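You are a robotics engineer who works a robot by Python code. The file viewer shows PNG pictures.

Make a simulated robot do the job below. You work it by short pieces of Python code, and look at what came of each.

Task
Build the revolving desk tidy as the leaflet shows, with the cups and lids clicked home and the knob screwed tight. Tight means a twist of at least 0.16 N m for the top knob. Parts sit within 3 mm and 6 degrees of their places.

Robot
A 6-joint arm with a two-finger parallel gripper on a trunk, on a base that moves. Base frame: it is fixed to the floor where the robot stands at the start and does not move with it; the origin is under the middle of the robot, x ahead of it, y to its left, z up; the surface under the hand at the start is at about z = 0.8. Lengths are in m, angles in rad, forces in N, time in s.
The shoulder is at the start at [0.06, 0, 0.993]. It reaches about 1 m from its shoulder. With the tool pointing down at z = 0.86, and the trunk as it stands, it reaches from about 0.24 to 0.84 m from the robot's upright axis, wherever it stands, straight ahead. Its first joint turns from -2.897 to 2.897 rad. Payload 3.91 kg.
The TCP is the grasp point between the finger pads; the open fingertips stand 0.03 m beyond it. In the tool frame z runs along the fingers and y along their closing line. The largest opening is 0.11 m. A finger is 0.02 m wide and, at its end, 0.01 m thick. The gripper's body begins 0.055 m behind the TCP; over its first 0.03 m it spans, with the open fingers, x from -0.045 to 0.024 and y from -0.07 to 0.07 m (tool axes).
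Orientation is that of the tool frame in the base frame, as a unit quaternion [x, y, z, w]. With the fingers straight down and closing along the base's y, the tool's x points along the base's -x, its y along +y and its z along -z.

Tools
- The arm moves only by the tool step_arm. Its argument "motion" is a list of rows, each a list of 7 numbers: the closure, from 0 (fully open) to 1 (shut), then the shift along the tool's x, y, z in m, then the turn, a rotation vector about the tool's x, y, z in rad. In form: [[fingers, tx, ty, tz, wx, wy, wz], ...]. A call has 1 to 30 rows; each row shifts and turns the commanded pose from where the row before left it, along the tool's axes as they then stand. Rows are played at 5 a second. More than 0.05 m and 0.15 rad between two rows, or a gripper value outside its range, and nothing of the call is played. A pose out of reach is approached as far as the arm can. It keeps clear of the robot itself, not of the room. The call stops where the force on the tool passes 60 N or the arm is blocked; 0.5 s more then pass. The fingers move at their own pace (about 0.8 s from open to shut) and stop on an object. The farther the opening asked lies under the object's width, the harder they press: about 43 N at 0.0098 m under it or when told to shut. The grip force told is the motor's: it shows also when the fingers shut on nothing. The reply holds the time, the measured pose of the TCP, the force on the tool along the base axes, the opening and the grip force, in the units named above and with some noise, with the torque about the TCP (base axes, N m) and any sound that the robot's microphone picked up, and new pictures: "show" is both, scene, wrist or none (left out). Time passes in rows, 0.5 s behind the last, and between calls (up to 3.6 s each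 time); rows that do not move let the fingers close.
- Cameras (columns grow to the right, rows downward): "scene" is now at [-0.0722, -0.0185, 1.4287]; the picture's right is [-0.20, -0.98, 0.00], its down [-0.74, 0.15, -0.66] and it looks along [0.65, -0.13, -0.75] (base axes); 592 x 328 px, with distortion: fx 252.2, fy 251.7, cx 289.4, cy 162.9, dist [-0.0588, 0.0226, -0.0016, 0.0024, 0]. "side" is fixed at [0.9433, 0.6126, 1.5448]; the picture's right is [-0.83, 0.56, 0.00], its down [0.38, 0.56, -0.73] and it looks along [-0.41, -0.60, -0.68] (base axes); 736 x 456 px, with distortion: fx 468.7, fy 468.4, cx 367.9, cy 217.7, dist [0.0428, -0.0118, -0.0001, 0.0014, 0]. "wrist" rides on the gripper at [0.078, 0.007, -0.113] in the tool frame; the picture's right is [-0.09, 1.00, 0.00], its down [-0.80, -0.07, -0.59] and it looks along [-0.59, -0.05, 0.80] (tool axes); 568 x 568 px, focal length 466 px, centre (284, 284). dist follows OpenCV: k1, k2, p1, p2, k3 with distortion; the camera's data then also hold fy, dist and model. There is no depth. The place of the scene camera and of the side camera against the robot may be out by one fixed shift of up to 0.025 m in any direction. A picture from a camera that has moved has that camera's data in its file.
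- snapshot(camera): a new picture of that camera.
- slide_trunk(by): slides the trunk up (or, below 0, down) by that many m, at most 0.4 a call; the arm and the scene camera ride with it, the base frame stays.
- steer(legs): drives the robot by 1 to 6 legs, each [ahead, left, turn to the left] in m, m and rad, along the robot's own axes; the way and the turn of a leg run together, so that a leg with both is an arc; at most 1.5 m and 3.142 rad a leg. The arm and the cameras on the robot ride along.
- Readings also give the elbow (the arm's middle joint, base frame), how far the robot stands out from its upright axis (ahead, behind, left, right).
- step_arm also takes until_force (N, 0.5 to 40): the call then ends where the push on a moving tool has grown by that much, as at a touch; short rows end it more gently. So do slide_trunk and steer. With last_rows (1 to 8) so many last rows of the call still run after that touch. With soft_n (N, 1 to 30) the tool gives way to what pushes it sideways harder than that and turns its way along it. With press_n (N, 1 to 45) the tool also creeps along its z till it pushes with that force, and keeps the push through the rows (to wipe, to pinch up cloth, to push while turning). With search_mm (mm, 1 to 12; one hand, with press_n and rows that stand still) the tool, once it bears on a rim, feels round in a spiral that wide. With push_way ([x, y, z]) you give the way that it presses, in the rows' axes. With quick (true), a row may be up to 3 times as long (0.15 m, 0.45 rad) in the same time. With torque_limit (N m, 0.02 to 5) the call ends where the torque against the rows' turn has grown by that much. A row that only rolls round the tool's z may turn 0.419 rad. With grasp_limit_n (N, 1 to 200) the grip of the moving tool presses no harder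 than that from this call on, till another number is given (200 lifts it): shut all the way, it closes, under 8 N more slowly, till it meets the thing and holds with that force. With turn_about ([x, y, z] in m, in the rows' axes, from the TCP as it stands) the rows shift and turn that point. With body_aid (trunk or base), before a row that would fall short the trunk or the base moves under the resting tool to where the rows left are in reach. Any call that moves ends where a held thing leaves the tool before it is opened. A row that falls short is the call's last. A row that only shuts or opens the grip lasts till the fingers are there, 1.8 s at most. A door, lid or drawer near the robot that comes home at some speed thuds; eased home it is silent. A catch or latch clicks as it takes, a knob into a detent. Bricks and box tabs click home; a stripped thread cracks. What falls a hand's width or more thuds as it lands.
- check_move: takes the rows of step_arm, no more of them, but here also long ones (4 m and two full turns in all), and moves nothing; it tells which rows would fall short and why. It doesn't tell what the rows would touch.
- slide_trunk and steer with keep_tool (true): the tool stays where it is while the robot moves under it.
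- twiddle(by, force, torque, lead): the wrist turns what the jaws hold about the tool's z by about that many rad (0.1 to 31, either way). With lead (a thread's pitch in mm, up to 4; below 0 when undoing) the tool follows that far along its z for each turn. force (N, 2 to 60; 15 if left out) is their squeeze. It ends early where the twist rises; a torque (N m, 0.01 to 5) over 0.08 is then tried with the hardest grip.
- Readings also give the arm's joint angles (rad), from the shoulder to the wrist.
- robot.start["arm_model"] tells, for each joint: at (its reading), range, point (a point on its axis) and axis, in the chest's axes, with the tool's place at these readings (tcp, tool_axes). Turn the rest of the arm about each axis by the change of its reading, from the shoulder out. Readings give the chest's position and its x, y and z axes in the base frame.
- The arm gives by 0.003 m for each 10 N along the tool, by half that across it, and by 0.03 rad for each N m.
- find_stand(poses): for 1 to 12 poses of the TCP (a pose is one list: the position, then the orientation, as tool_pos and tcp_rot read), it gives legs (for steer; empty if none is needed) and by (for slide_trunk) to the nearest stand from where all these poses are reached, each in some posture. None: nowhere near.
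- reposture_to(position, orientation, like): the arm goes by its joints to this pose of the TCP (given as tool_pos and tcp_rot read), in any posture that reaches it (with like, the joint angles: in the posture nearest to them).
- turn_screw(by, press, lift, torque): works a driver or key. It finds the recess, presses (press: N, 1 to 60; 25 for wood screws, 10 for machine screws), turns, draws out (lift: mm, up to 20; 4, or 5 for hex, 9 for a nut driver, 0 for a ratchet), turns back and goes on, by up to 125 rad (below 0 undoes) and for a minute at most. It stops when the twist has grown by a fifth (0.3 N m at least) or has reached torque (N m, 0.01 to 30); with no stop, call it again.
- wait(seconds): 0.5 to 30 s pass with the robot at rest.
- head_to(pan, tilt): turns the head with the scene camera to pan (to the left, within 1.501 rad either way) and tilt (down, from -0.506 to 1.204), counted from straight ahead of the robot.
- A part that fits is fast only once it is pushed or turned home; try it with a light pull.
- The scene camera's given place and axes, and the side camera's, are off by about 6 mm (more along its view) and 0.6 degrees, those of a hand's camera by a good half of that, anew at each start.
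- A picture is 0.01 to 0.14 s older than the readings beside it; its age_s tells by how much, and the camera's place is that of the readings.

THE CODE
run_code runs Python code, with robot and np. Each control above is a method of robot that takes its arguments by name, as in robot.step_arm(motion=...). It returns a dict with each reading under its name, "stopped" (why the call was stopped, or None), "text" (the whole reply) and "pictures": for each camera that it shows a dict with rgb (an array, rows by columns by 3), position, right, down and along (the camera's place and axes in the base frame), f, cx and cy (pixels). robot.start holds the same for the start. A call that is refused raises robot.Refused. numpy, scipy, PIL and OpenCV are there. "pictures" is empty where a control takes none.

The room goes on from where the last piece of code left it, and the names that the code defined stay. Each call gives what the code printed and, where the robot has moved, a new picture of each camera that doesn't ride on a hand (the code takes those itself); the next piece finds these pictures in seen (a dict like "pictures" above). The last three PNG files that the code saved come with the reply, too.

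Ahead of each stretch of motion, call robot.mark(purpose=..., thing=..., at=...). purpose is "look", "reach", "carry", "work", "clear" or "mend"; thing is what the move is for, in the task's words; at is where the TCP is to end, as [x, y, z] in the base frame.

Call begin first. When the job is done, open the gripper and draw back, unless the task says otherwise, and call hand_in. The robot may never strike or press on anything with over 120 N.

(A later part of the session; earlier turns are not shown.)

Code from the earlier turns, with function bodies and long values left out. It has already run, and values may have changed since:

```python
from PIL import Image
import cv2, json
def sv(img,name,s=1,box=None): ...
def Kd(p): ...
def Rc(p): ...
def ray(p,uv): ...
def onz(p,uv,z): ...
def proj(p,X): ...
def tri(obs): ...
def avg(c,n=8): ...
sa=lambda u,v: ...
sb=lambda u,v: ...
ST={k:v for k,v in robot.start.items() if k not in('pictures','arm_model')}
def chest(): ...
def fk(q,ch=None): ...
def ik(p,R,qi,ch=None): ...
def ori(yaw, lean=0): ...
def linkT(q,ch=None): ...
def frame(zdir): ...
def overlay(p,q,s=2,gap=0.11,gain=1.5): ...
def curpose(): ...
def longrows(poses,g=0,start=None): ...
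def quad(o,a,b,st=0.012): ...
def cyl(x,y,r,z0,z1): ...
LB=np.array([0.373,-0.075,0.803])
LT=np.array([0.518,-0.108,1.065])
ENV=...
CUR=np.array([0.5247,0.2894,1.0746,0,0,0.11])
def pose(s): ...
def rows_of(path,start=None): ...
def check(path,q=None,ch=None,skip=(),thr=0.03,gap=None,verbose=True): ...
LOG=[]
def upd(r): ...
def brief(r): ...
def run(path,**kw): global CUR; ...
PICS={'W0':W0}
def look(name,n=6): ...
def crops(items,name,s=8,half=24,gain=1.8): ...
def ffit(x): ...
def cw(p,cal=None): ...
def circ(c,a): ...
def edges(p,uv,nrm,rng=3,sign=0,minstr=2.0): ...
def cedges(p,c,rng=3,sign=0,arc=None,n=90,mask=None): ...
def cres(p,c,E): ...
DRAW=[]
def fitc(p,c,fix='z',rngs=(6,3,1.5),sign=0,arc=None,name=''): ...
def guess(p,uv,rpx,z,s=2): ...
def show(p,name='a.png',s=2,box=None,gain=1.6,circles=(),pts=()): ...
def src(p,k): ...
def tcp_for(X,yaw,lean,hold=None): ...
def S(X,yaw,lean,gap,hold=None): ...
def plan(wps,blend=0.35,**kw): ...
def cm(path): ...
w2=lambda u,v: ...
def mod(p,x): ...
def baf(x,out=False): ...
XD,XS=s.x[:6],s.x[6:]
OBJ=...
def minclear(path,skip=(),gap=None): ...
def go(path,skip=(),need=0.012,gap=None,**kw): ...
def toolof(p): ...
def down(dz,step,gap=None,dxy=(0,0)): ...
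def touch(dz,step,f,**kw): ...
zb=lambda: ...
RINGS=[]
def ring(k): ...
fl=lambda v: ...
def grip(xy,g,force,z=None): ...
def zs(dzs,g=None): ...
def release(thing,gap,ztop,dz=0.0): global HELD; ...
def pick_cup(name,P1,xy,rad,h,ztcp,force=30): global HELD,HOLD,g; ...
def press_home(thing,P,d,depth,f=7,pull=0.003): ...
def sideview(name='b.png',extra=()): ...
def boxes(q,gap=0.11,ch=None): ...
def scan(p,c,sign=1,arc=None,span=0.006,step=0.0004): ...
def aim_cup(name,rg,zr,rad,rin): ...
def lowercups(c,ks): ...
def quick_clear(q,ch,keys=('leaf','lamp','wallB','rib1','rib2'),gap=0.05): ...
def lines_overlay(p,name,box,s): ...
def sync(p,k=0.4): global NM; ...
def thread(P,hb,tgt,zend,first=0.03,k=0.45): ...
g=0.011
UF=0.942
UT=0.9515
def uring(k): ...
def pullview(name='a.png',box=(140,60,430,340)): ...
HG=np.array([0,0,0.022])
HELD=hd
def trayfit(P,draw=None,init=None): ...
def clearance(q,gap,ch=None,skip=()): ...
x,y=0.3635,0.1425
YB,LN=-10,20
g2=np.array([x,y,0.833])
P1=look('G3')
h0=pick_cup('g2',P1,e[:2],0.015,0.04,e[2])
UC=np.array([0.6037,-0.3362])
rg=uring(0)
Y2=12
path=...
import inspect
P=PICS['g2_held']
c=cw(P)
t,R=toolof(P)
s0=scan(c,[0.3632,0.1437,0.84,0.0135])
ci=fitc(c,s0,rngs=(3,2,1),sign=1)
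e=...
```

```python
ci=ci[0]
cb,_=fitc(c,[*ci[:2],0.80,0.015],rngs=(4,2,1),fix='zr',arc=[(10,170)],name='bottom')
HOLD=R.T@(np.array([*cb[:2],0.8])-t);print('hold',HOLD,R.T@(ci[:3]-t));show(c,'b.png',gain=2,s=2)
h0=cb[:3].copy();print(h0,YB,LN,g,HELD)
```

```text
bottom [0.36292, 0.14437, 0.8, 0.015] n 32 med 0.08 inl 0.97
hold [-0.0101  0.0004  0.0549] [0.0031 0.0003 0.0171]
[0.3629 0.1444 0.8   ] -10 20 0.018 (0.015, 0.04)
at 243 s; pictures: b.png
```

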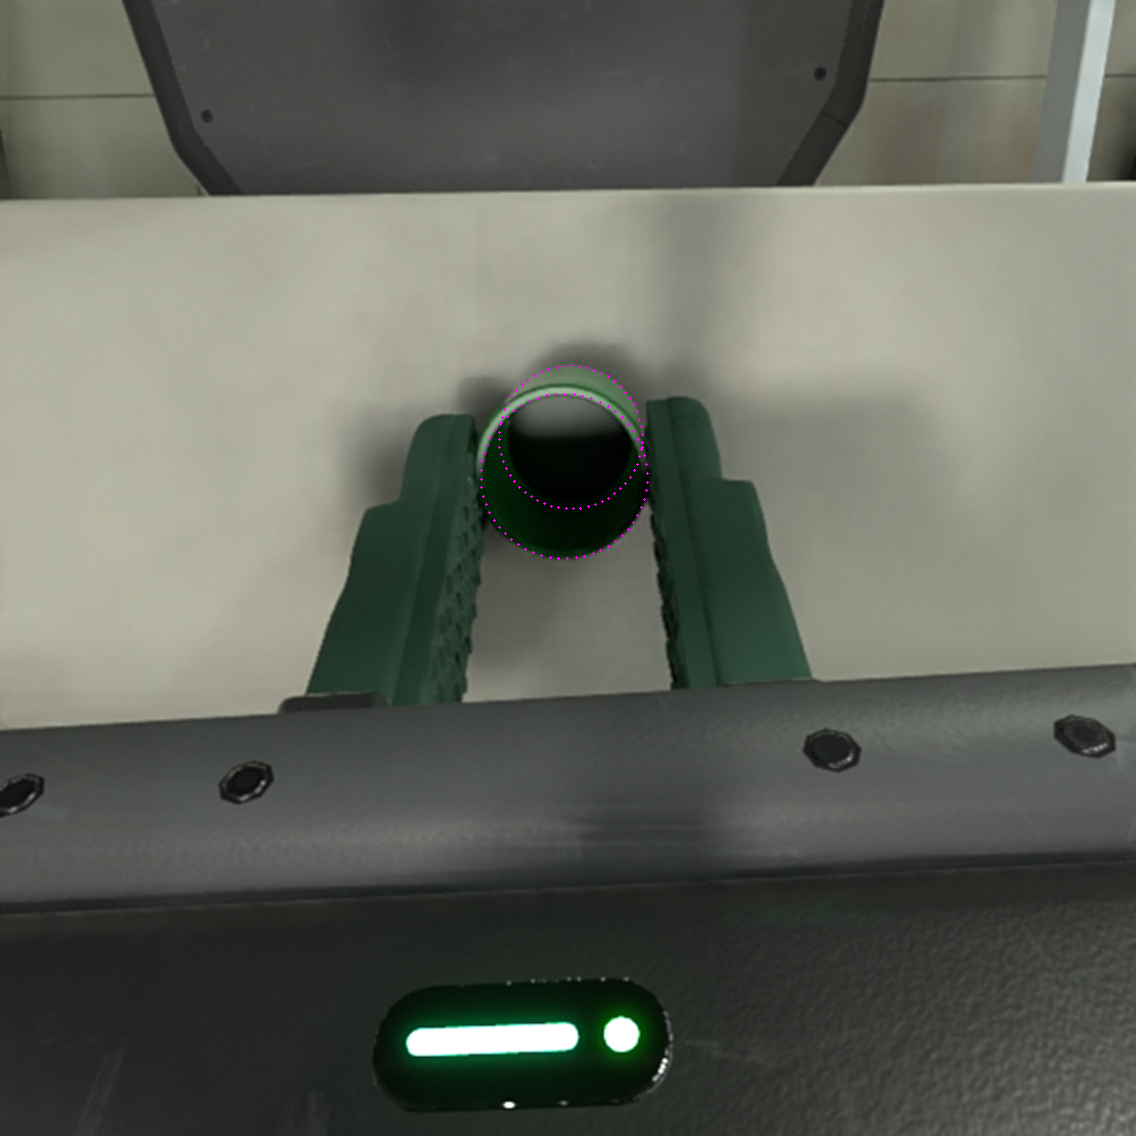

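```python
rg=uring(0);Y2=15
print(rg)
wps=[S((h0[0]+0.012,h0[1],0.95),YB,LN,g),S((0.39,-0.17,1.02),-5,LN,g),S((rg[0]-0.02,rg[1]+0.015,1.06),Y2,LN,g),S((*rg,1.02),Y2,LN,g),S((*rg,UT+0.009),Y2,LN,g)]
path=plan(wps,blend=[(0.6,0.4),0.45,(0.3,0.6),(0.4,0.4)])
check(path);print(minclear(path,(),None));print(cm(path))
print(path.round(3))
```

```text
[ 0.6332 -0.3191]
rows 20 ikerr 0.0000 limit margin [2.24 0.94 0.48 2.59 0.38 2.17] maxdq [0.13 0.15 0.17 0.06 0.15 0.1 ] min|q5| 0.45
 qend [ 0.59  1.12  0.    0.75 -0.26  1.51 -0.8 ]  near: [(('held', 'stack'), (0.007, 19)), (('held', 'rod'), (0.013, 17)), (('f2', 'rod'), (0.016, 18)), (('f1', 'rod'), (0.023, 18)), (('F2', 'rod'), (0.024, 19)), (('f2', 'stack'), (0.025, 19)), (('f2', 'u2'), (0.025, 19)), (('f1', 'stack'), (0.028, 19)), (('held', 'u1'), (0.029, 19)), (('held', 'u2'), (0.03, 19))]
0.006845254870162246
every row is in reach
True
[[  0.372   0.143   0.87  -10.     20.      0.018]
 [  0.375   0.143   0.904 -10.     20.      0.018]
 [  0.379   0.138   0.947  -9.927  20.      0.018]
 [  0.383   0.117   0.984  -9.591  20.      0.018]
 [  0.386   0.083   1.01   -9.052  20.      0.018]
 [  0.389   0.043   1.026  -8.421  20.      0.018]
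 [  0.391   0.002   1.036  -7.758  20.      0.018]
 [  0.393  -0.04    1.046  -7.079  20.      0.018]
 [  0.399  -0.082   1.055  -6.123  20.      0.018]
 [  0.41   -0.122   1.065  -4.712  20.      0.018]
 [  0.428  -0.16    1.074  -2.77   20.      0.018]
 [  0.453  -0.193   1.083  -0.274  20.      0.018]
 [  0.485  -0.221   1.09    2.698  20.      0.018]
 [  0.521  -0.243   1.097   5.959  20.      0.018]
 [  0.558  -0.264   1.104   9.243  20.      0.018]
 [  0.595  -0.286   1.107  12.416  20.      0.018]
 [  0.63   -0.308   1.097  14.879  20.      0.018]
 [  0.642  -0.317   1.058  15.     20.      0.018]
 [  0.642  -0.317   1.027  15.     20.      0.018]
 [  0.642  -0.317   1.016  15.     20.      0.018]]
at 243 s; pictures: scene, side
```

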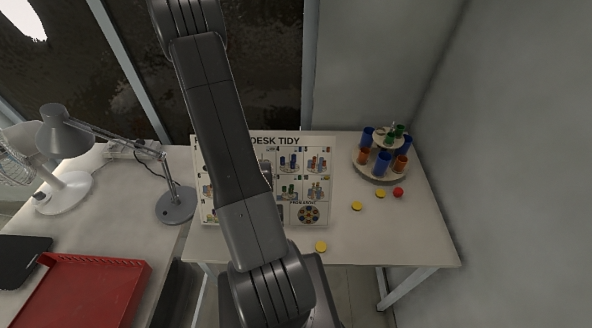

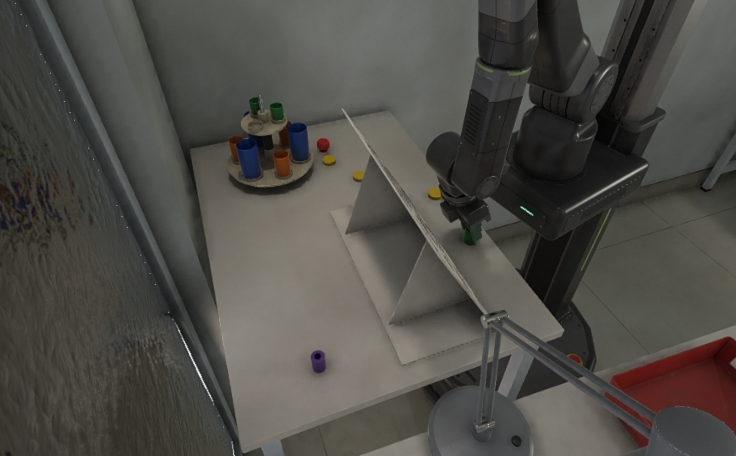

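```python
robot.mark(purpose='carry',thing='green cup',at=fl(path[-1]))
r=go(path,need=0.006)
hb,d,cr=aim_cup('g2',rg,UT,0.015,0.0166)
```

```text
rows 20 ikerr 0.0000 limit margin [2.24 0.94 0.48 2.59 0.38 2.17] maxdq [0.13 0.15 0.17 0.06 0.15 0.1 ] min|q5| 0.45
 qend [ 0.59  1.12  0.    0.75 -0.26  1.51 -0.8 ]  near: [(('held', 'stack'), (0.007, 19)), (('held', 'rod'), (0.013, 17)), (('f2', 'rod'), (0.016, 18)), (('f1', 'rod'), (0.023, 18)), (('F2', 'rod'), (0.024, 19)), (('f2', 'stack'), (0.025, 19)), (('f2', 'u2'), (0.025, 19)), (('f1', 'stack'), (0.028, 19)), (('held', 'u1'), (0.029, 19)), (('held', 'u2'), (0.03, 19))]
every row is in reach
t 247.9 pos [ 0.6415 -0.3172  1.013 ] err(mm) [-0.8 -0.1 -2.5] rot(deg) [0.06 0.22 0.04] F [-0.6, 0.8, 0.7] M [0.0, 0.0, -0.04] gap 0.0289 gf 28.6 stop None ["joints allow a turn about the tool's z of: [3.665, -2.094]"]
cam in tool [ 0.0798  0.0068 -0.1148] along [-0.5939 -0.0521  0.8029] fk-tool [-1.0531 -1.5212  1.6629]
hb [ 0.6318 -0.3198  0.9589] ring [ 0.6332 -0.3191]
bottom [0.63108, -0.31997, 0.95894, 0.015] n 29 med 0.21 inl 0.90
ring [0.63775, -0.32007, 0.9515, 0.0166] n 20 med 0.31 inl 0.80
  landing err [-0.6 -0.9]
d [ 6.6748 -0.1059] cb-hb [-0.6733 -0.2084] cr-rg [ 4.5515 -0.9756]
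at 248 s; pictures: scene, side, a.png
```

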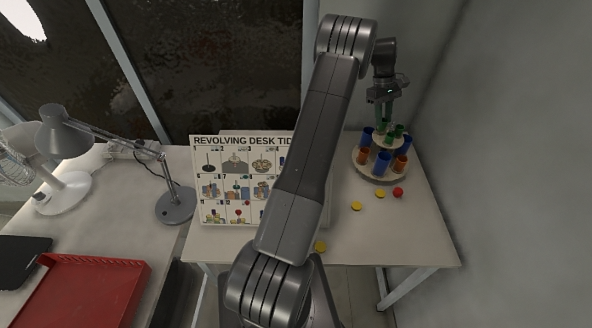

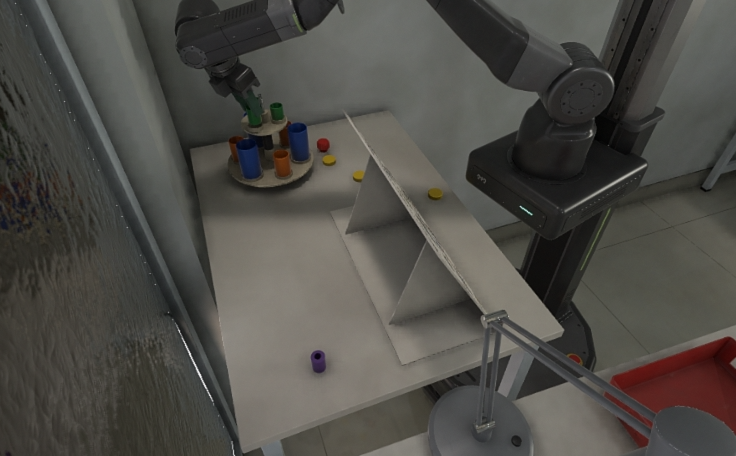

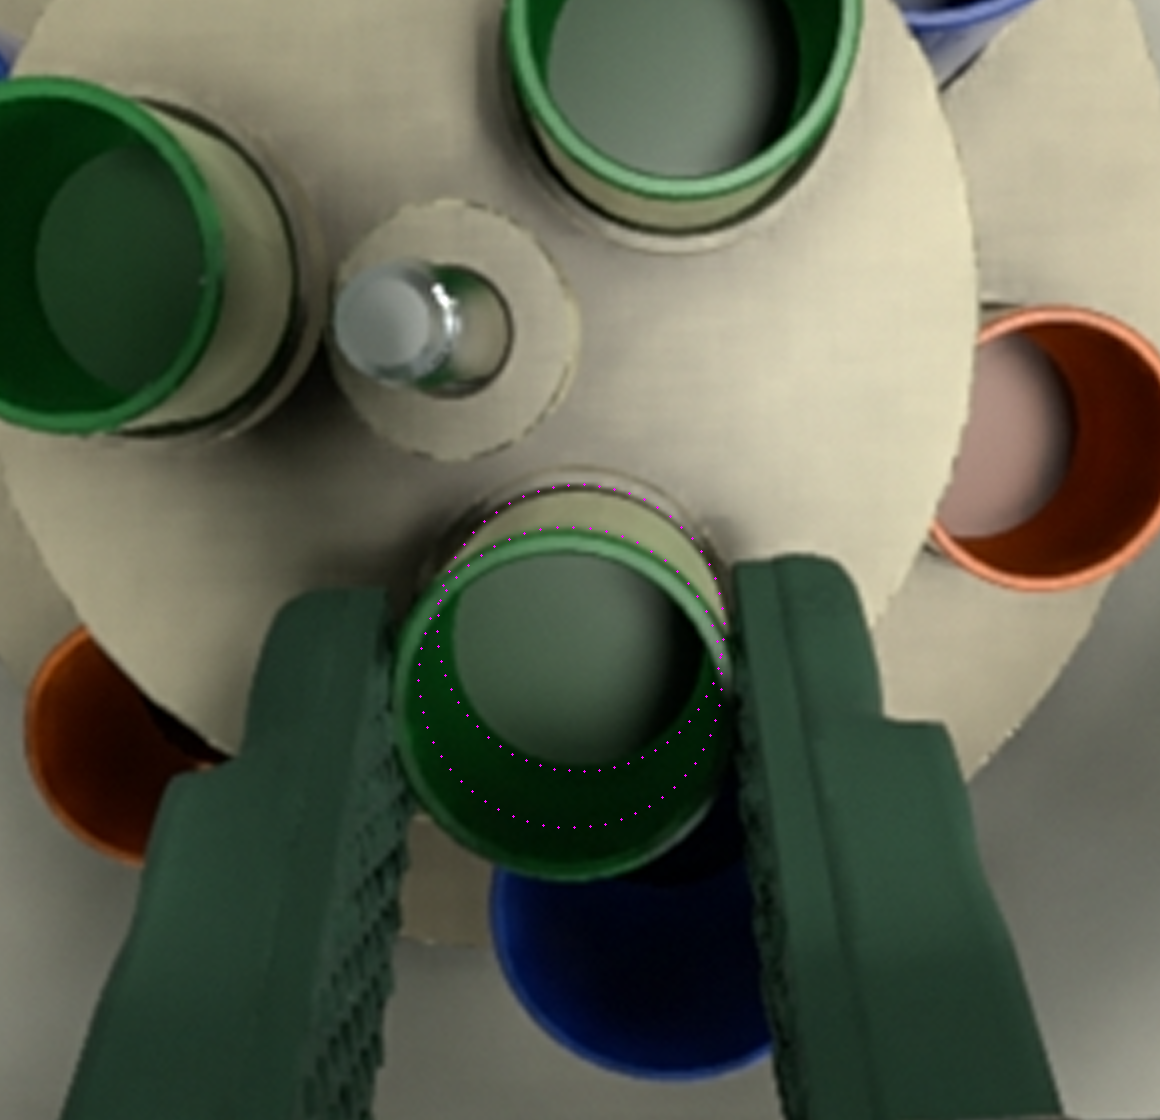

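```python
P=PICS['g2_aim'];c=cw(P);t,R=toolof(P)
show(c,'a.png',s=5,box=(130,40,400,310),gain=2.2,circles=[[*uring(k),UT,0.0186] for k in range(3)]+[[*UC,0.968,0.0135]])
show(c,'b.png',s=9,box=(225,150,345,250),gain=2.6)
```

```text
at 248 s; pictures: a.png, b.png
```

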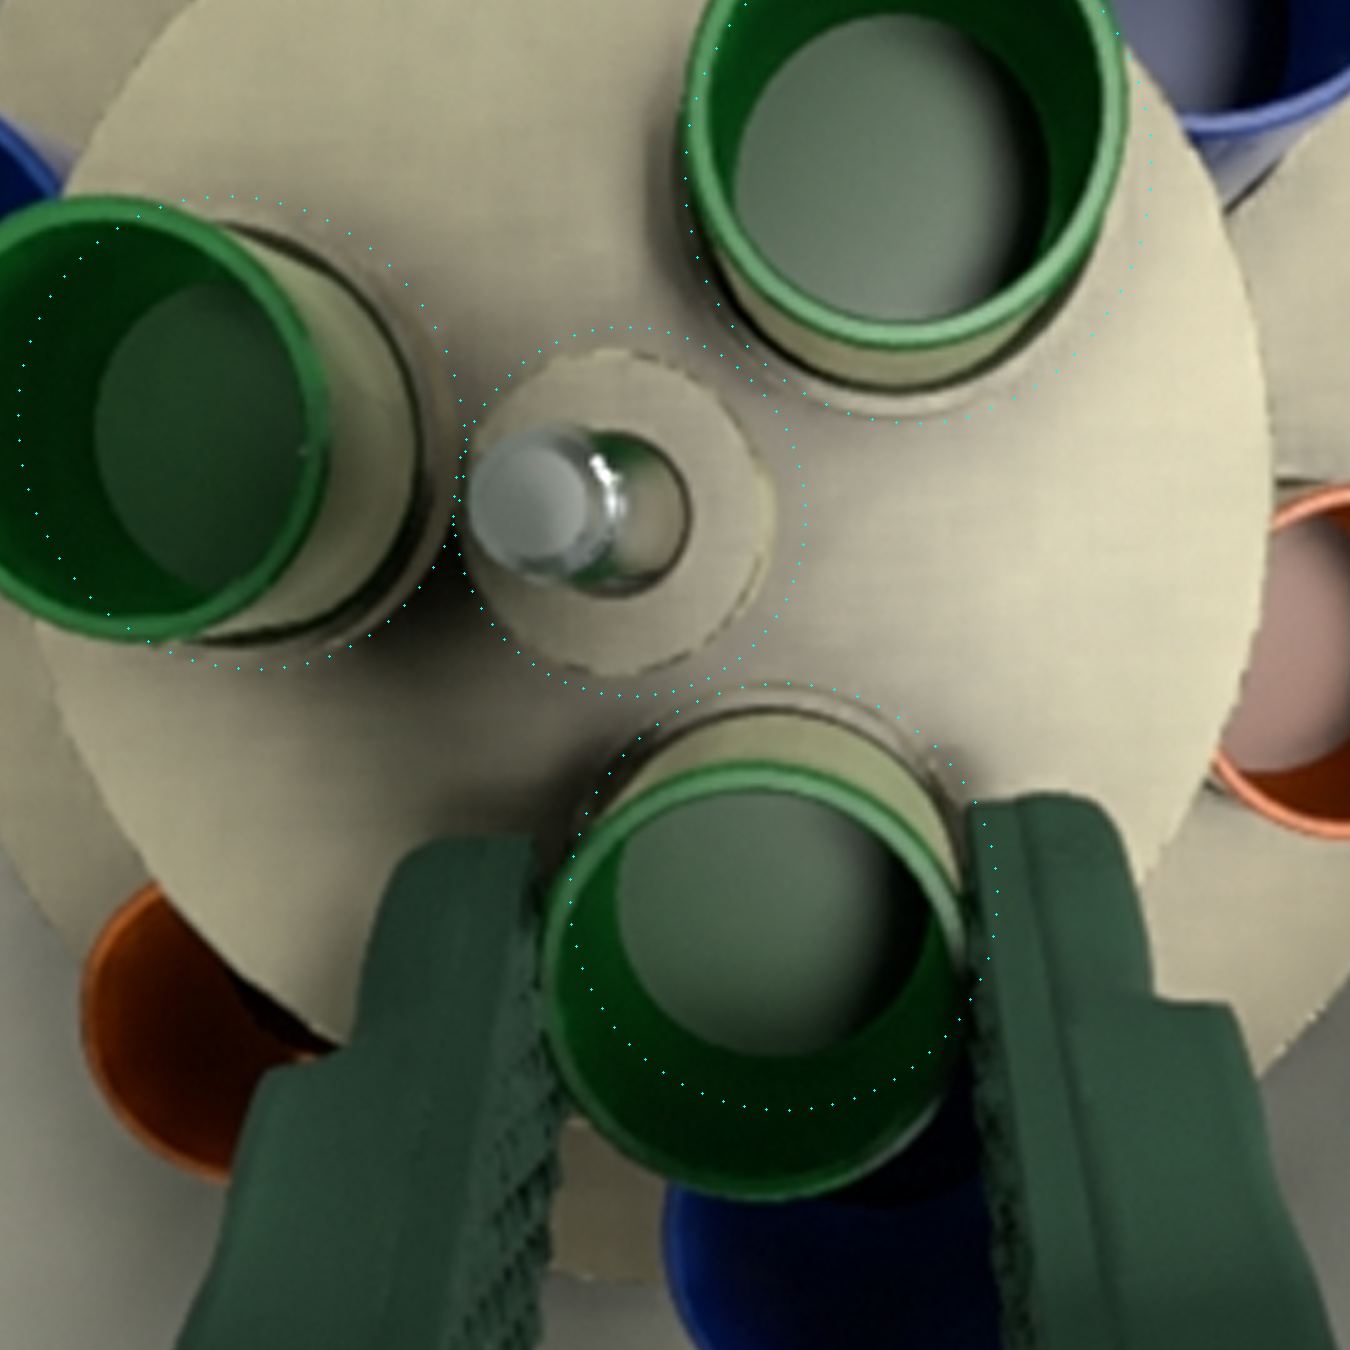

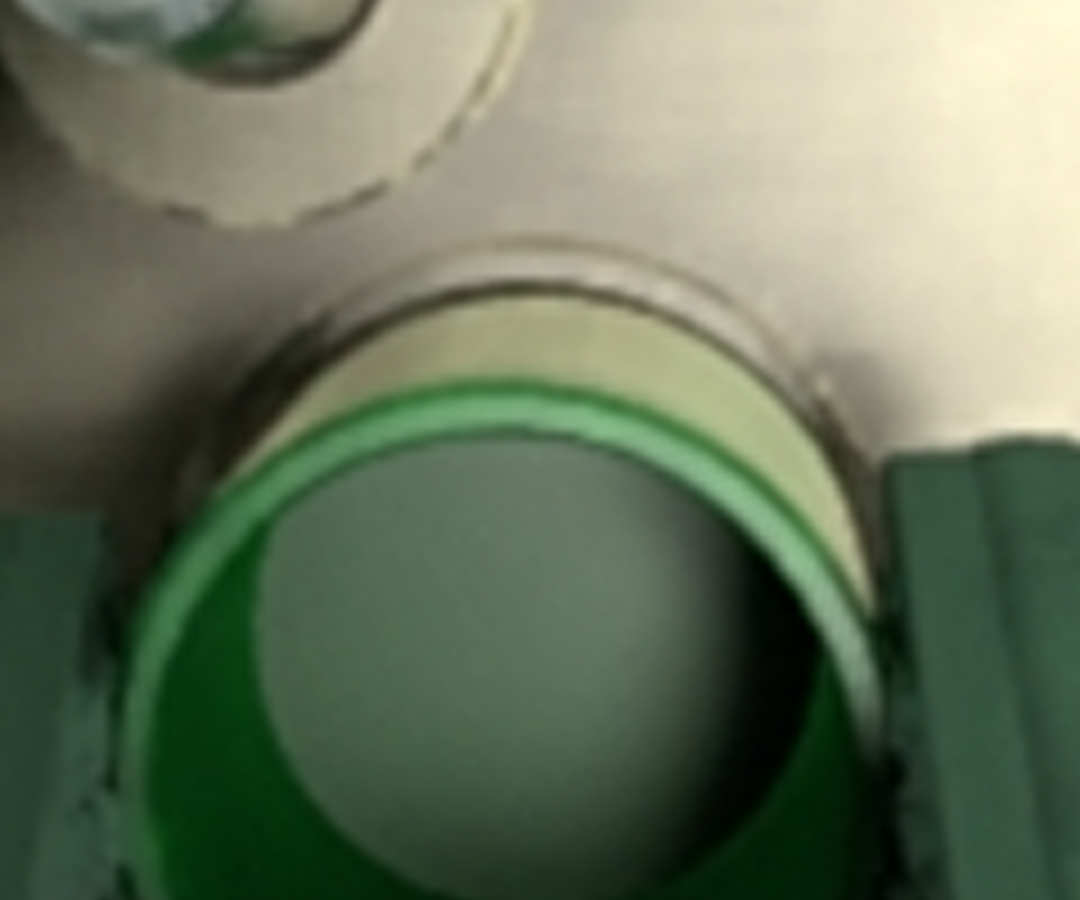

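```python
x,seats=trayfit(P,'a.png')
cb,_=fitc(c,[*hb,0.015],rngs=(3,2,1),fix='zr',arc=[(5,175)],name='bottom');DRAW.clear()
print(seats,cb)
d=seats[0][:2]-cb[:2];print(d*1e3)
```

```text
tilt/yaw [-0.23  0.02 30.47] pos [ 0.6039 -0.3377  0.9379] inl 0.71 325 held-seat [-1.52  0.6  17.07]
bottom [0.63108, -0.31997, 0.95894, 0.015] n 29 med 0.21 inl 0.90
[array([ 0.6333, -0.3204,  0.9419]), array([ 0.5742, -0.3208,  0.9419]), array([ 0.6042, -0.3717,  0.9421])] [ 0.6311 -0.32    0.9589  0.015 ]
[ 2.1923 -0.3912]
at 248 s; pictures: a.png
```

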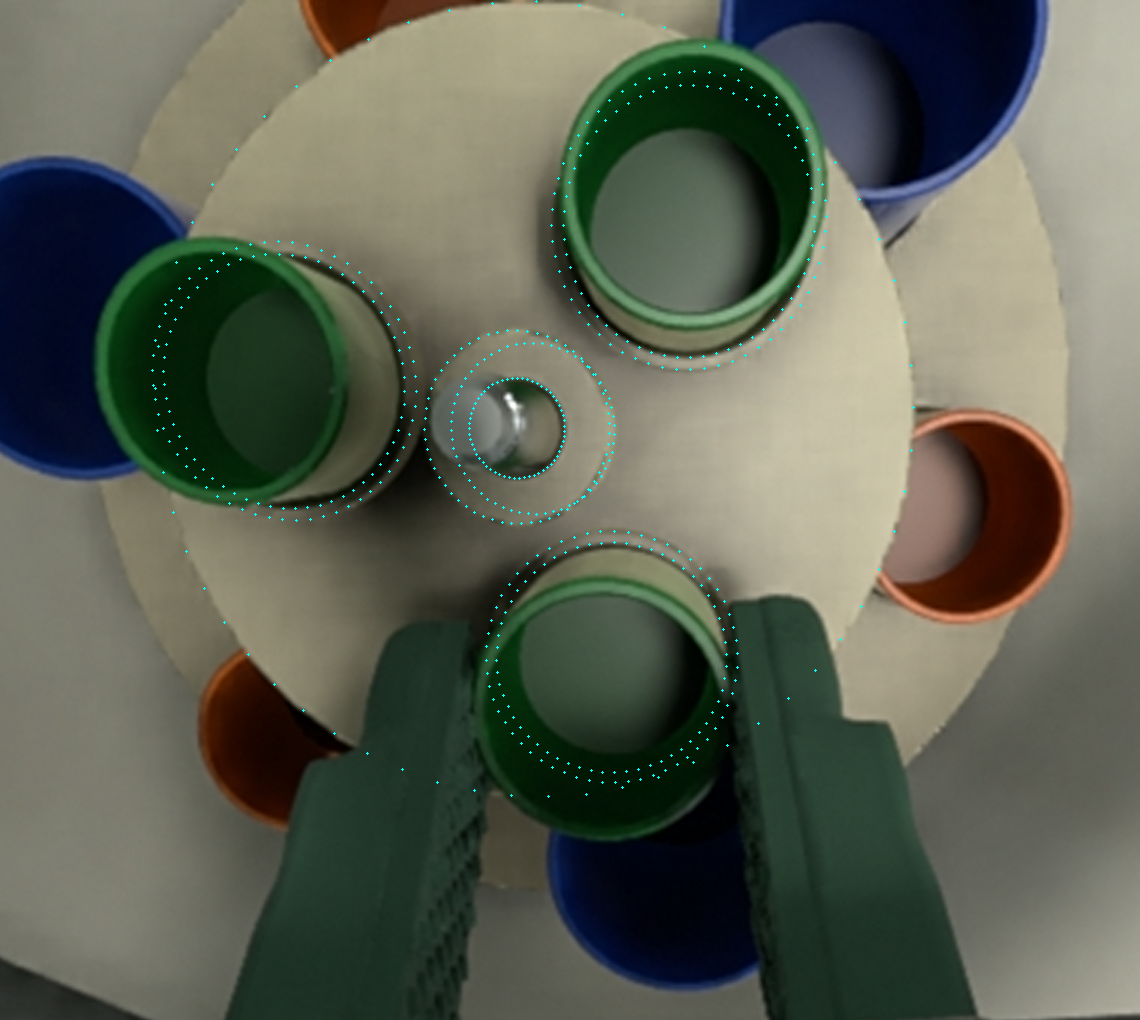

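```python
d=np.array([0.0019,-0.0005])
snap=press_home('green cup',P,d,hb[2]-UF,f=10)
print(snap)
Q=look('g2_in');x,seats=trayfit(Q,'a.png')
```

```text
t 250.3 pos [ 0.6457 -0.3189  0.9975] err(mm) [ 2.8 -0.6  8.5] rot(deg) [0.04 0.34 0.04] F [0.1, -0.3, 2.3] M [-0.09, 0.05, 0.04] gap 0.0289 gf 28.5 stop stopped in row 9: the force on the tool changed by as much as was asked; the commanded pose now lies on the row's line, as far along as the tool got ["joints allow a turn about the tool's z of: [3.665, -2.094]", "stopped in row 9: the force on the tool changed by as much as was asked; the commanded pose now lies on the row's line, as far along as the tool got"]
cam in tool [ 0.0811  0.0076 -0.1123] along [-0.5943 -0.0532  0.8025] fk-tool [-1.7706 -1.0235  0.7338]
bottom z 0.9426286453675465
False
cam in tool [ 0.0811  0.0076 -0.1123] along [-0.5943 -0.0532  0.8025] fk-tool [-1.7706 -1.0235  0.7338]
tilt/yaw [ 0.33  0.59 27.59] pos [ 0.6037 -0.3375  0.9389] inl 0.75 342 held-seat [1.07 0.37 0.02]
at 250 s; pictures: scene, side, a.png
```

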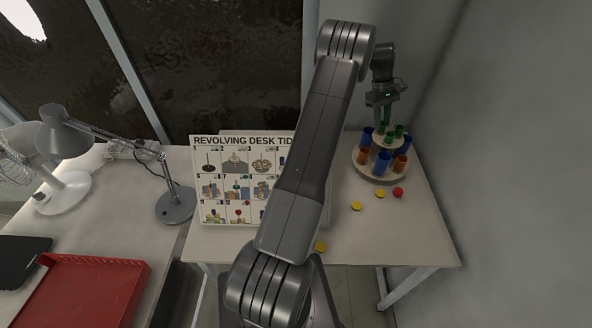

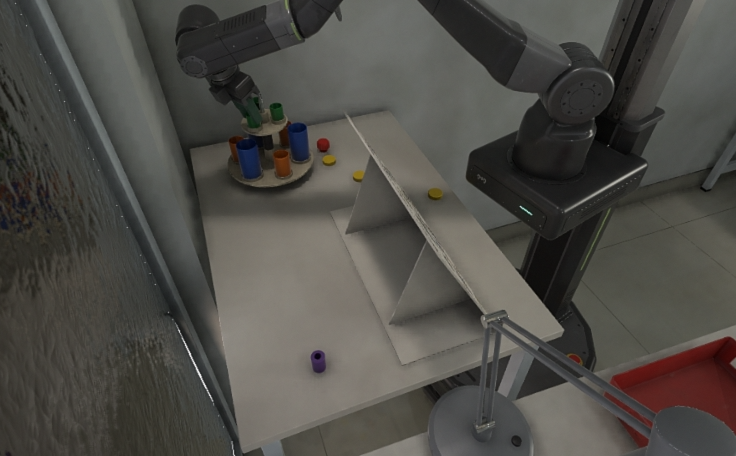

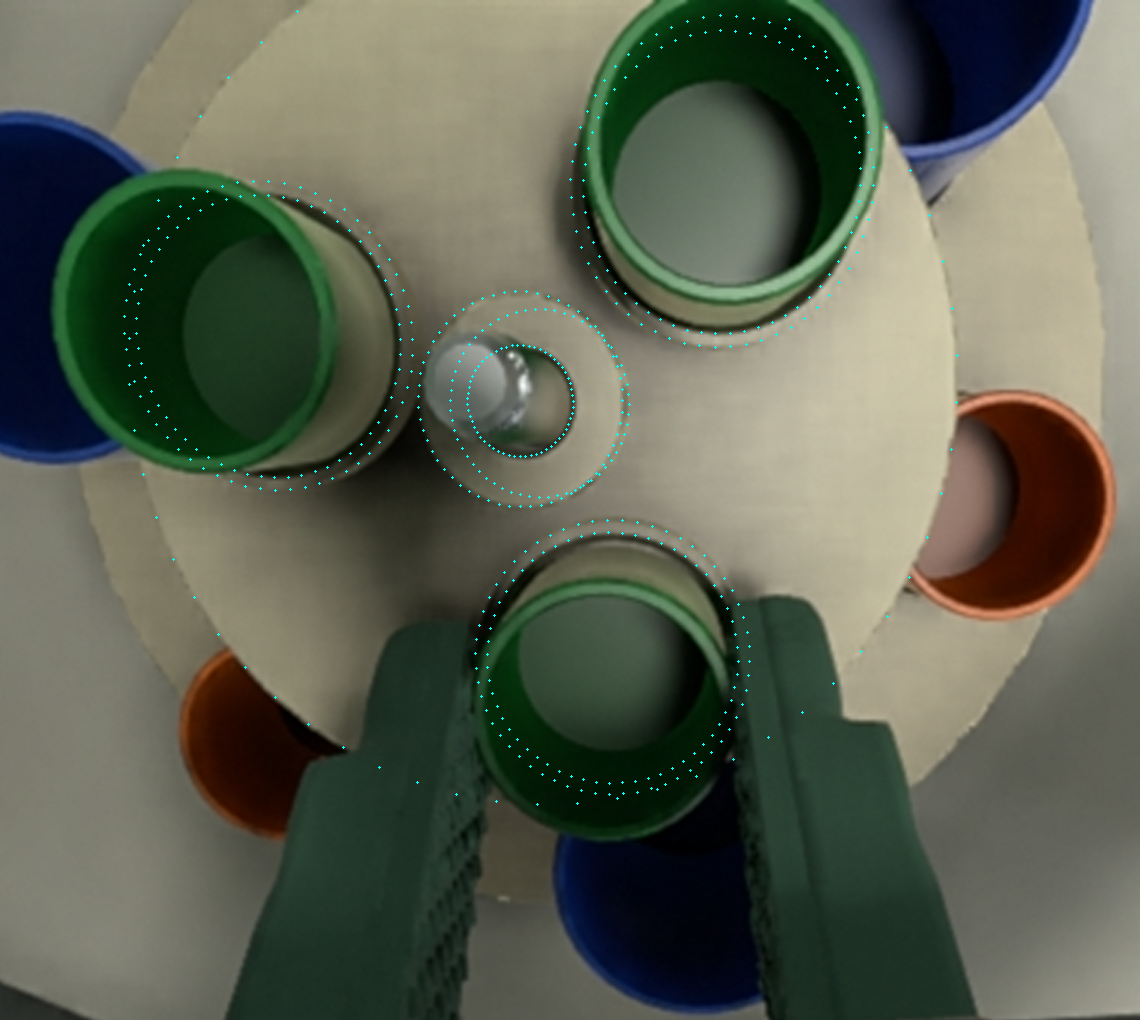

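```python
print(list(PICS.keys()))
import os,glob
print(sorted(glob.glob('*.png')), os.getcwd())
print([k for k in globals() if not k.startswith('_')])
```

```text
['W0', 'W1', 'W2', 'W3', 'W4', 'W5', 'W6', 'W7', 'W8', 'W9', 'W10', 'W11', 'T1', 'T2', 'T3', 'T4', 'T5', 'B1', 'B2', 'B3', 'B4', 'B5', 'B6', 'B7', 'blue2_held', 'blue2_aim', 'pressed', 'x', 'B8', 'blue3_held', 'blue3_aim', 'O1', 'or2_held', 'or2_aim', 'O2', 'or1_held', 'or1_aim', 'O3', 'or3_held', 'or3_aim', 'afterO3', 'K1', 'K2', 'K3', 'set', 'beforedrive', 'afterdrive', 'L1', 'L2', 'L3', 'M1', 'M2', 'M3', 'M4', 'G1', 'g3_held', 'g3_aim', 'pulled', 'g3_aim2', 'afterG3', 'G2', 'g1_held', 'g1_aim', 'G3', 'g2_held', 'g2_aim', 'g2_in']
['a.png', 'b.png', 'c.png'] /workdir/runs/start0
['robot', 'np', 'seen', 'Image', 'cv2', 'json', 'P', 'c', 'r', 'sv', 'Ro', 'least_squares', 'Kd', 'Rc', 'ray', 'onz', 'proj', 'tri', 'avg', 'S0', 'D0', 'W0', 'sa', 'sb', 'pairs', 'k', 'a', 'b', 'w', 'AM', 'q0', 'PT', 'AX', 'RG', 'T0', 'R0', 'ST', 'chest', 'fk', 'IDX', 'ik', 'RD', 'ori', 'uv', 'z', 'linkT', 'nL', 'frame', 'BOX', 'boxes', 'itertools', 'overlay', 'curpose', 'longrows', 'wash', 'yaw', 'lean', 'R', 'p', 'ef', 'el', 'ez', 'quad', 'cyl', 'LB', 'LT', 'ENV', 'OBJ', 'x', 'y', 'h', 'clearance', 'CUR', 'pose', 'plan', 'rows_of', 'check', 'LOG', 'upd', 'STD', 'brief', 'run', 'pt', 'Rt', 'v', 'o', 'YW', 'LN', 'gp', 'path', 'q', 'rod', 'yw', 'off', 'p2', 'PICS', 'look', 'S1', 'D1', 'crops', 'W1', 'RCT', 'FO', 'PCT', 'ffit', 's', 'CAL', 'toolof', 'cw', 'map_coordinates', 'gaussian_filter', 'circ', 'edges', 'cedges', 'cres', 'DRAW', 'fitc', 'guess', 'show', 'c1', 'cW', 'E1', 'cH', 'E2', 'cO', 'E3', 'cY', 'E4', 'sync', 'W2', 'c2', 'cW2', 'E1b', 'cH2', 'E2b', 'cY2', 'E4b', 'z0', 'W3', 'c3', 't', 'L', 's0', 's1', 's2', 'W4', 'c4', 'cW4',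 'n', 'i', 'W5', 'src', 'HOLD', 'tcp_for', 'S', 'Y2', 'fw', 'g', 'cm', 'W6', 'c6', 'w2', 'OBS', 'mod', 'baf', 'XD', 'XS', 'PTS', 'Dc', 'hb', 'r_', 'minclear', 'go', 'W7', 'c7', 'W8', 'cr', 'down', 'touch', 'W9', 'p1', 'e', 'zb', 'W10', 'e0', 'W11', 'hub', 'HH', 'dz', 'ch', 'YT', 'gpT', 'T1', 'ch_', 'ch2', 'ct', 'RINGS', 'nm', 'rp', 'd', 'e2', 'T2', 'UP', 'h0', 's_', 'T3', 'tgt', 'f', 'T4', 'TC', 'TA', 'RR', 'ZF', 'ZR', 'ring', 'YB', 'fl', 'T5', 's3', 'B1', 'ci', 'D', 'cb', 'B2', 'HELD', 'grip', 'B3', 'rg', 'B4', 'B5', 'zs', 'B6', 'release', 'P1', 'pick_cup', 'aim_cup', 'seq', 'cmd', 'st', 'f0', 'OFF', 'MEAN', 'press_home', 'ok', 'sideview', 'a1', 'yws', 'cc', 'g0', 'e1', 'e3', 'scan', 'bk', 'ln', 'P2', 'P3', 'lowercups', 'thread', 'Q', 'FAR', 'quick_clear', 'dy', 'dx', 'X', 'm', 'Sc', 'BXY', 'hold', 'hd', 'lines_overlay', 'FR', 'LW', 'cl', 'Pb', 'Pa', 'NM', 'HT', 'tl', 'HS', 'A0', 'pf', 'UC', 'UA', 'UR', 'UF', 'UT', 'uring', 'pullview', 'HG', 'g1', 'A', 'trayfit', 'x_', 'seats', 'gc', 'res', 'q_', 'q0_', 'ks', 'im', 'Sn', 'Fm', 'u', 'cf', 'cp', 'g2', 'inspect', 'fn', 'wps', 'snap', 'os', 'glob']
at 250 s; pictures: none, as the robot has not moved
```

```python
print(LB,LT)
Lf=ENV['leaf'];print(Lf.min(0),Lf.max(0))
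res_=[]
for k,Pk in PICS.items():
    try:
        ck=Pk
        if 'position' not in ck: print(k,list(ck.keys()));continue
        X=Lf[::7];dd=(X-np.array(ck['position']))@np.array(ck['along'])
        uv=np.array([proj(ck,x) for x in X])
        ok=(dd>0.03)&(uv[:,0]>0)&(uv[:,0]<568)&(uv[:,1]>0)&(uv[:,1]<340)
        if ok.sum()>0: res_.append((k,int(ok.sum()),round(float(dd[ok].mean()),2)))
    except Exception as e: print(k,e)
print(len(Lf[::7]),res_)
```

```text
[ 0.373 -0.075  0.803] [ 0.518 -0.108  1.065]
[ 0.382 -0.098  0.803] [0.6258 0.3484 1.065 ]
294 [('W0', 101, 0.26), ('W1', 18, 0.21), ('W2', 8, 0.16), ('W3', 7, 0.15), ('W4', 8, 0.15), ('W5', 8, 0.15), ('B8', 26, 0.24), ('blue3_held', 21, 0.21), ('O3', 22, 0.21), ('or3_held', 14, 0.19), ('afterdrive', 6, 0.46)]
at 250 s; pictures: none, as the robot has not moved
```

```python
cen=Lf.mean(0);U_,S_,V_=np.linalg.svd(Lf-cen);nrm=V_[2]
ex=np.cross(nrm,[0,0,1]);ex/=np.linalg.norm(ex)
if ex[1]>0: ex=-ex
ey=np.cross(nrm,ex);ey*=-np.sign(ey[2])
def rect(cam,sc=3000,w=0.5,h=0.34,gain=1.8):
    gx,gy=np.meshgrid(np.linspace(-w/2,w/2,int(w*sc)),np.linspace(-h/2,h/2,int(h*sc)))
    X=cen+gx[...,None]*ex+gy[...,None]*ey
    uv=proj(cam,X.reshape(-1,3)).reshape(*gx.shape,2).astype(np.float32)
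    return cv2.remap(np.clip(cam['rgb']*gain,0,255).astype(np.uint8),uv[...,0],uv[...,1],cv2.INTER_CUBIC)
Sn=avg('scene')
Image.fromarray(rect(mod(Sn,XS),gain=1.5)).save('a.png')
Image.fromarray(rect(PICS['W0'],gain=1.5)).save('b.png')
```

```text
at 250 s; pictures: a.png, b.png
```

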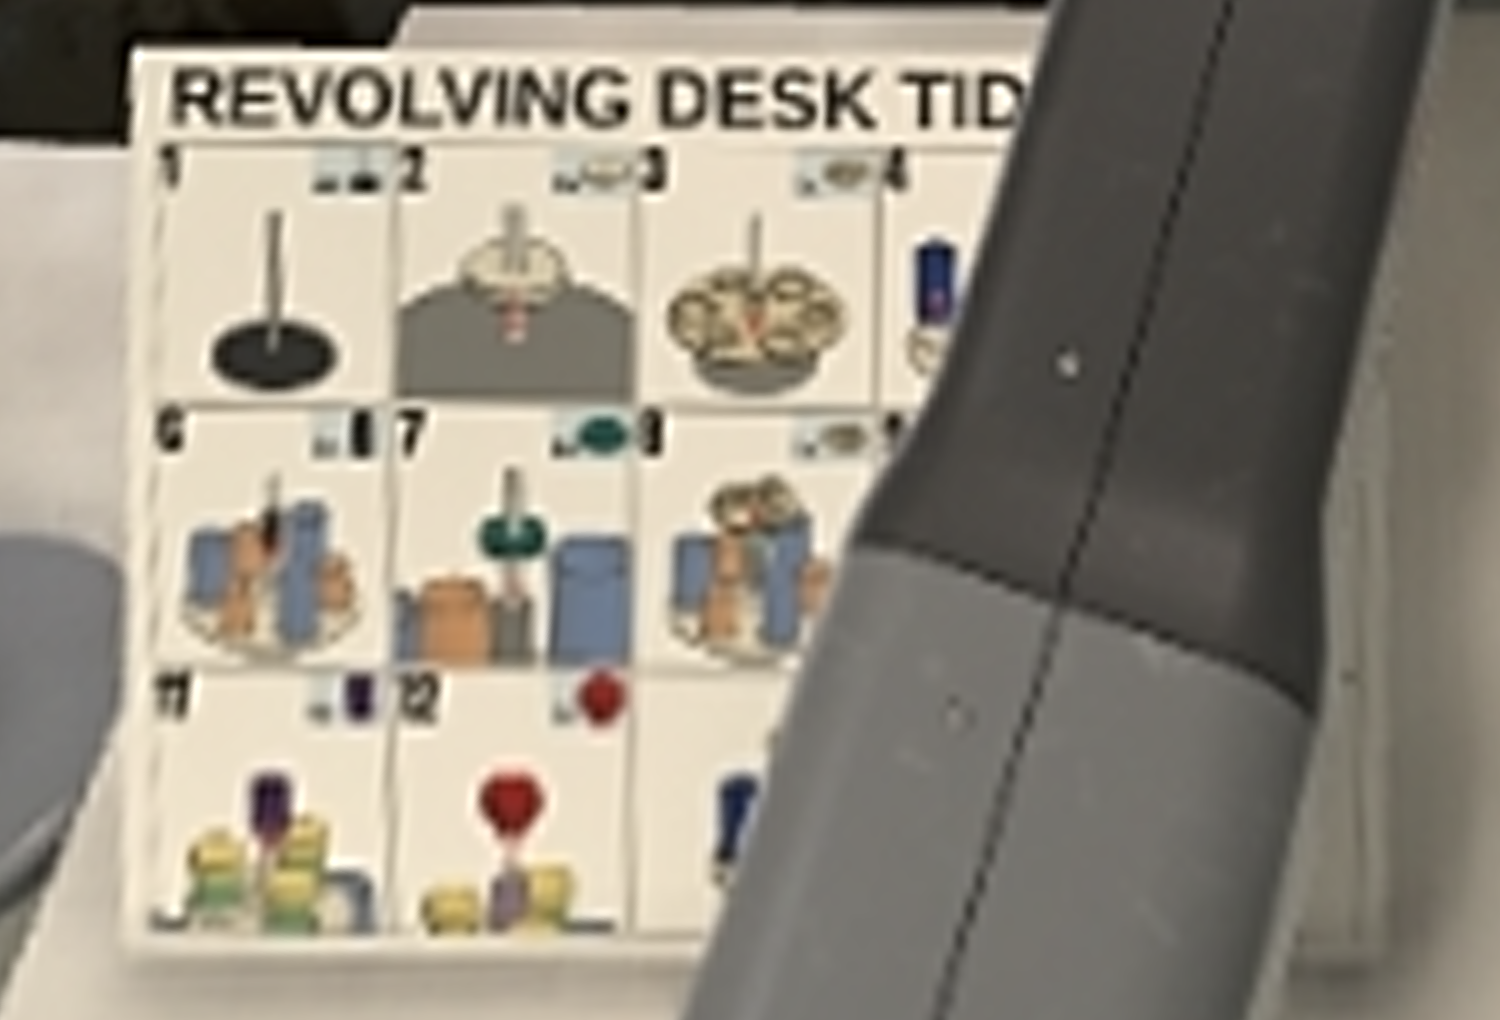

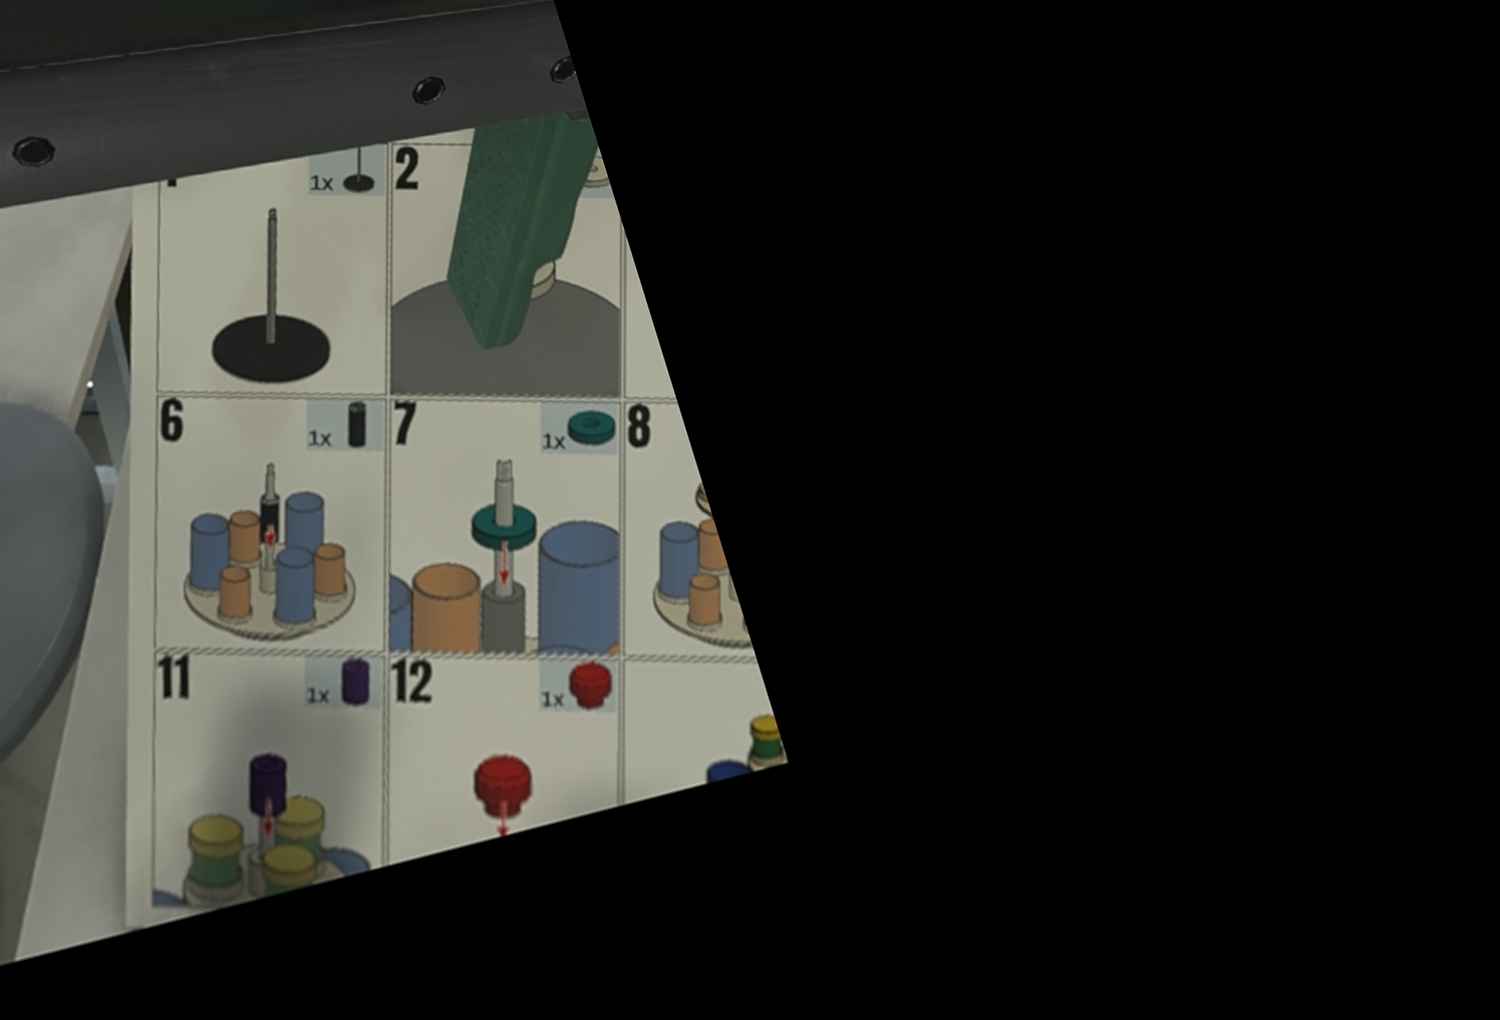

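```python
print(RINGS);print(OBJ)
print(len(LOG),type(LOG[0]))
for L_ in LOG:
    try:
        tx=L_['text'] if isinstance(L_,dict) else str(L_)
        if 'heard' in tx or 'stopped' in tx: print(round(L_.get('clock',L_.get('time',0)),1) if isinstance(L_,dict) else '',np.round(L_['tool_pos'],4),L_['ft_force'],[l for l in tx.split('\n') if 'heard' in l])
    except Exception as e: print(e);break
print(ST.keys())
```

```text
[]
{'blue1': (0.3434, -0.2796, 0.0245, 0.09), 'blue2': (0.2945, -0.357, 0.025, 0.09), 'blue3': (0.431, 0.324, 0.025, 0.09), 'or1': (0.37, -0.2005, 0.019, 0.06), 'or2': (0.392, -0.291, 0.019, 0.06), 'or3': (0.394, 0.232, 0.019, 0.06), 'g1': (0.763, -0.322, 0.016, 0.04), 'g2': (0.365, 0.145, 0.016, 0.04), 'g3': (0.84, 0.118, 0.016, 0.04), 'black': (0.521, -0.146, 0.011, 0.064), 'purple': (0.787, 0.218, 0.011, 0.035), 'teal': (0.8415, 0.2535, 0.017, 0.008), 'knob': (0.451, -0.336, 0.017, 0.028), 'y1': (0.327, -0.016, 0.018, 0.01), 'y2': (0.4387, -0.178, 0.018, 0.01), 'y3': (0.467, -0.28, 0.018, 0.01)}
102 <class 'dict'>
9.0 [ 0.3487 -0.1121  0.8276] [-0.5, 0.1, 1.0] []
17.6 [ 0.59   -0.3395  1.0287] [-1.6, 2.4, 0.4] []
23.0 [ 0.5884 -0.3397  0.8474] [0.2, -1.0, 0.7] []
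41.9 [ 0.591  -0.3381  0.8655] [-0.9, -1.0, 0.6] []
56.1 [ 0.6725 -0.3005  0.924 ] [1.2, -0.6, 1.7] ['heard: snap']
71.3 [ 0.6041 -0.4117  0.9244] [-0.4, 2.3, 1.2] ['heard: snap']
90.8 [ 0.54   -0.2971  0.9237] [1.4, 0.1, 2.7] ['heard: snap']
102.8 [ 0.5367 -0.3706  0.8997] [0.2, -0.7, 0.7] ['heard: snap']
116.9 [ 0.6694 -0.3768  0.8976] [-1.4, -0.8, 0.8] ['heard: snap']
135.5 [ 0.6062 -0.2635  0.8971] [0.8, -1.2, 2.4] ['heard: snap']
152.3 [ 0.5943 -0.342   0.9312] [0.0, 0.8, 1.0] []
174.6 [ 0.6031 -0.3413  0.9609] [-2.1, -1.5, 0.5] []
192.8 [ 0.6091 -0.3408  0.9853] [-1.2, 0.0, 1.9] []
209.0 [ 0.6031 -0.3717  0.9968] [0.5, 0.3, 1.3] []
215.5 [ 0.6059 -0.3708  0.9956] [-0.2, -1.3, 1.8] []
234.2 [ 0.5714 -0.3165  0.9974] [-0.5, -0.6, 1.6] []
250.3 [ 0.6457 -0.3189  0.9975] [0.1, -0.3, 2.3] []
dict_keys(['stopped', 'text', 'clock', 'tool_pos', 'tcp_rot', 'ft_force', 'moment', 'finger_gap', 'gripper_force', 'joint angles', 'elbow', 'trunk travel left (down, up)', 'robot x, y, heading', 'stands out', 'chest position', 'chest axes', 'head pan, tilt', "joints allow a turn about the tool's z of", 'stopped in row 6', 'mean force', 'stopped in row 7', 'stopped in row 5', 'heard', 'stopped in row 8', 'stopped in row 10', 'stopped in row 9'])
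at 250 s; pictures: none, as the robot has not moved
```

```python
r=release('green cup',0.042,1.065)
P=look('afterG2');c=cw(P);x,seats=trayfit(P)
def rims(P,seats,z=0.982,ks=(0,1,2)):
    c=cw(P);out={}
    for k in ks:
        ci,_=fitc(c,scan(c,[*seats[k][:2],z,0.0135],span=0.003),rngs=(2,1),sign=1,name='rim%d'%k);out[k]=ci
        print('   rim-seat',((ci[:2]-seats[k][:2])*1e3).round(2))
    return out
RM=rims(P,seats);show(c,'a.png',s=3,box=(80,20,480,380),gain=2)
```

```text
t 252.0 pos [ 0.645  -0.3189  1.063 ] err(mm) [ 2.1 -0.6 -2. ] rot(deg) [ 0.02 -0.37  0.06] F [-0.2, -0.1, 0.2] M [0.01, 0.02, 0.03] gap 0.0419 gf 0.1 stop None ["joints allow a turn about the tool's z of: [3.84, -2.094]"]
cam in tool [ 0.0792  0.0058 -0.116 ] along [-0.5907 -0.052   0.8053] fk-tool [-0.4524 -1.9106  0.6162]
tilt/yaw [ 0.2   0.08 27.62] pos [ 0.6024 -0.3376  0.9375] inl 0.79 431 held-seat [ 3.45 -0.08 67.34]
rim0 [0.6333, -0.32185, 0.982, 0.01329] n 86 med 0.13 inl 1.00
   rim-seat [ 0.71 -0.08]
rim1 [0.57428, -0.31978, 0.982, 0.01331] n 90 med 0.14 inl 1.00
   rim-seat [ 0.7  -0.46]
rim2 [0.60103, -0.37142, 0.982, 0.01327] n 90 med 0.06 inl 1.00
   rim-seat [0.07 0.24]
at 252 s; pictures: scene, side, a.png
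```

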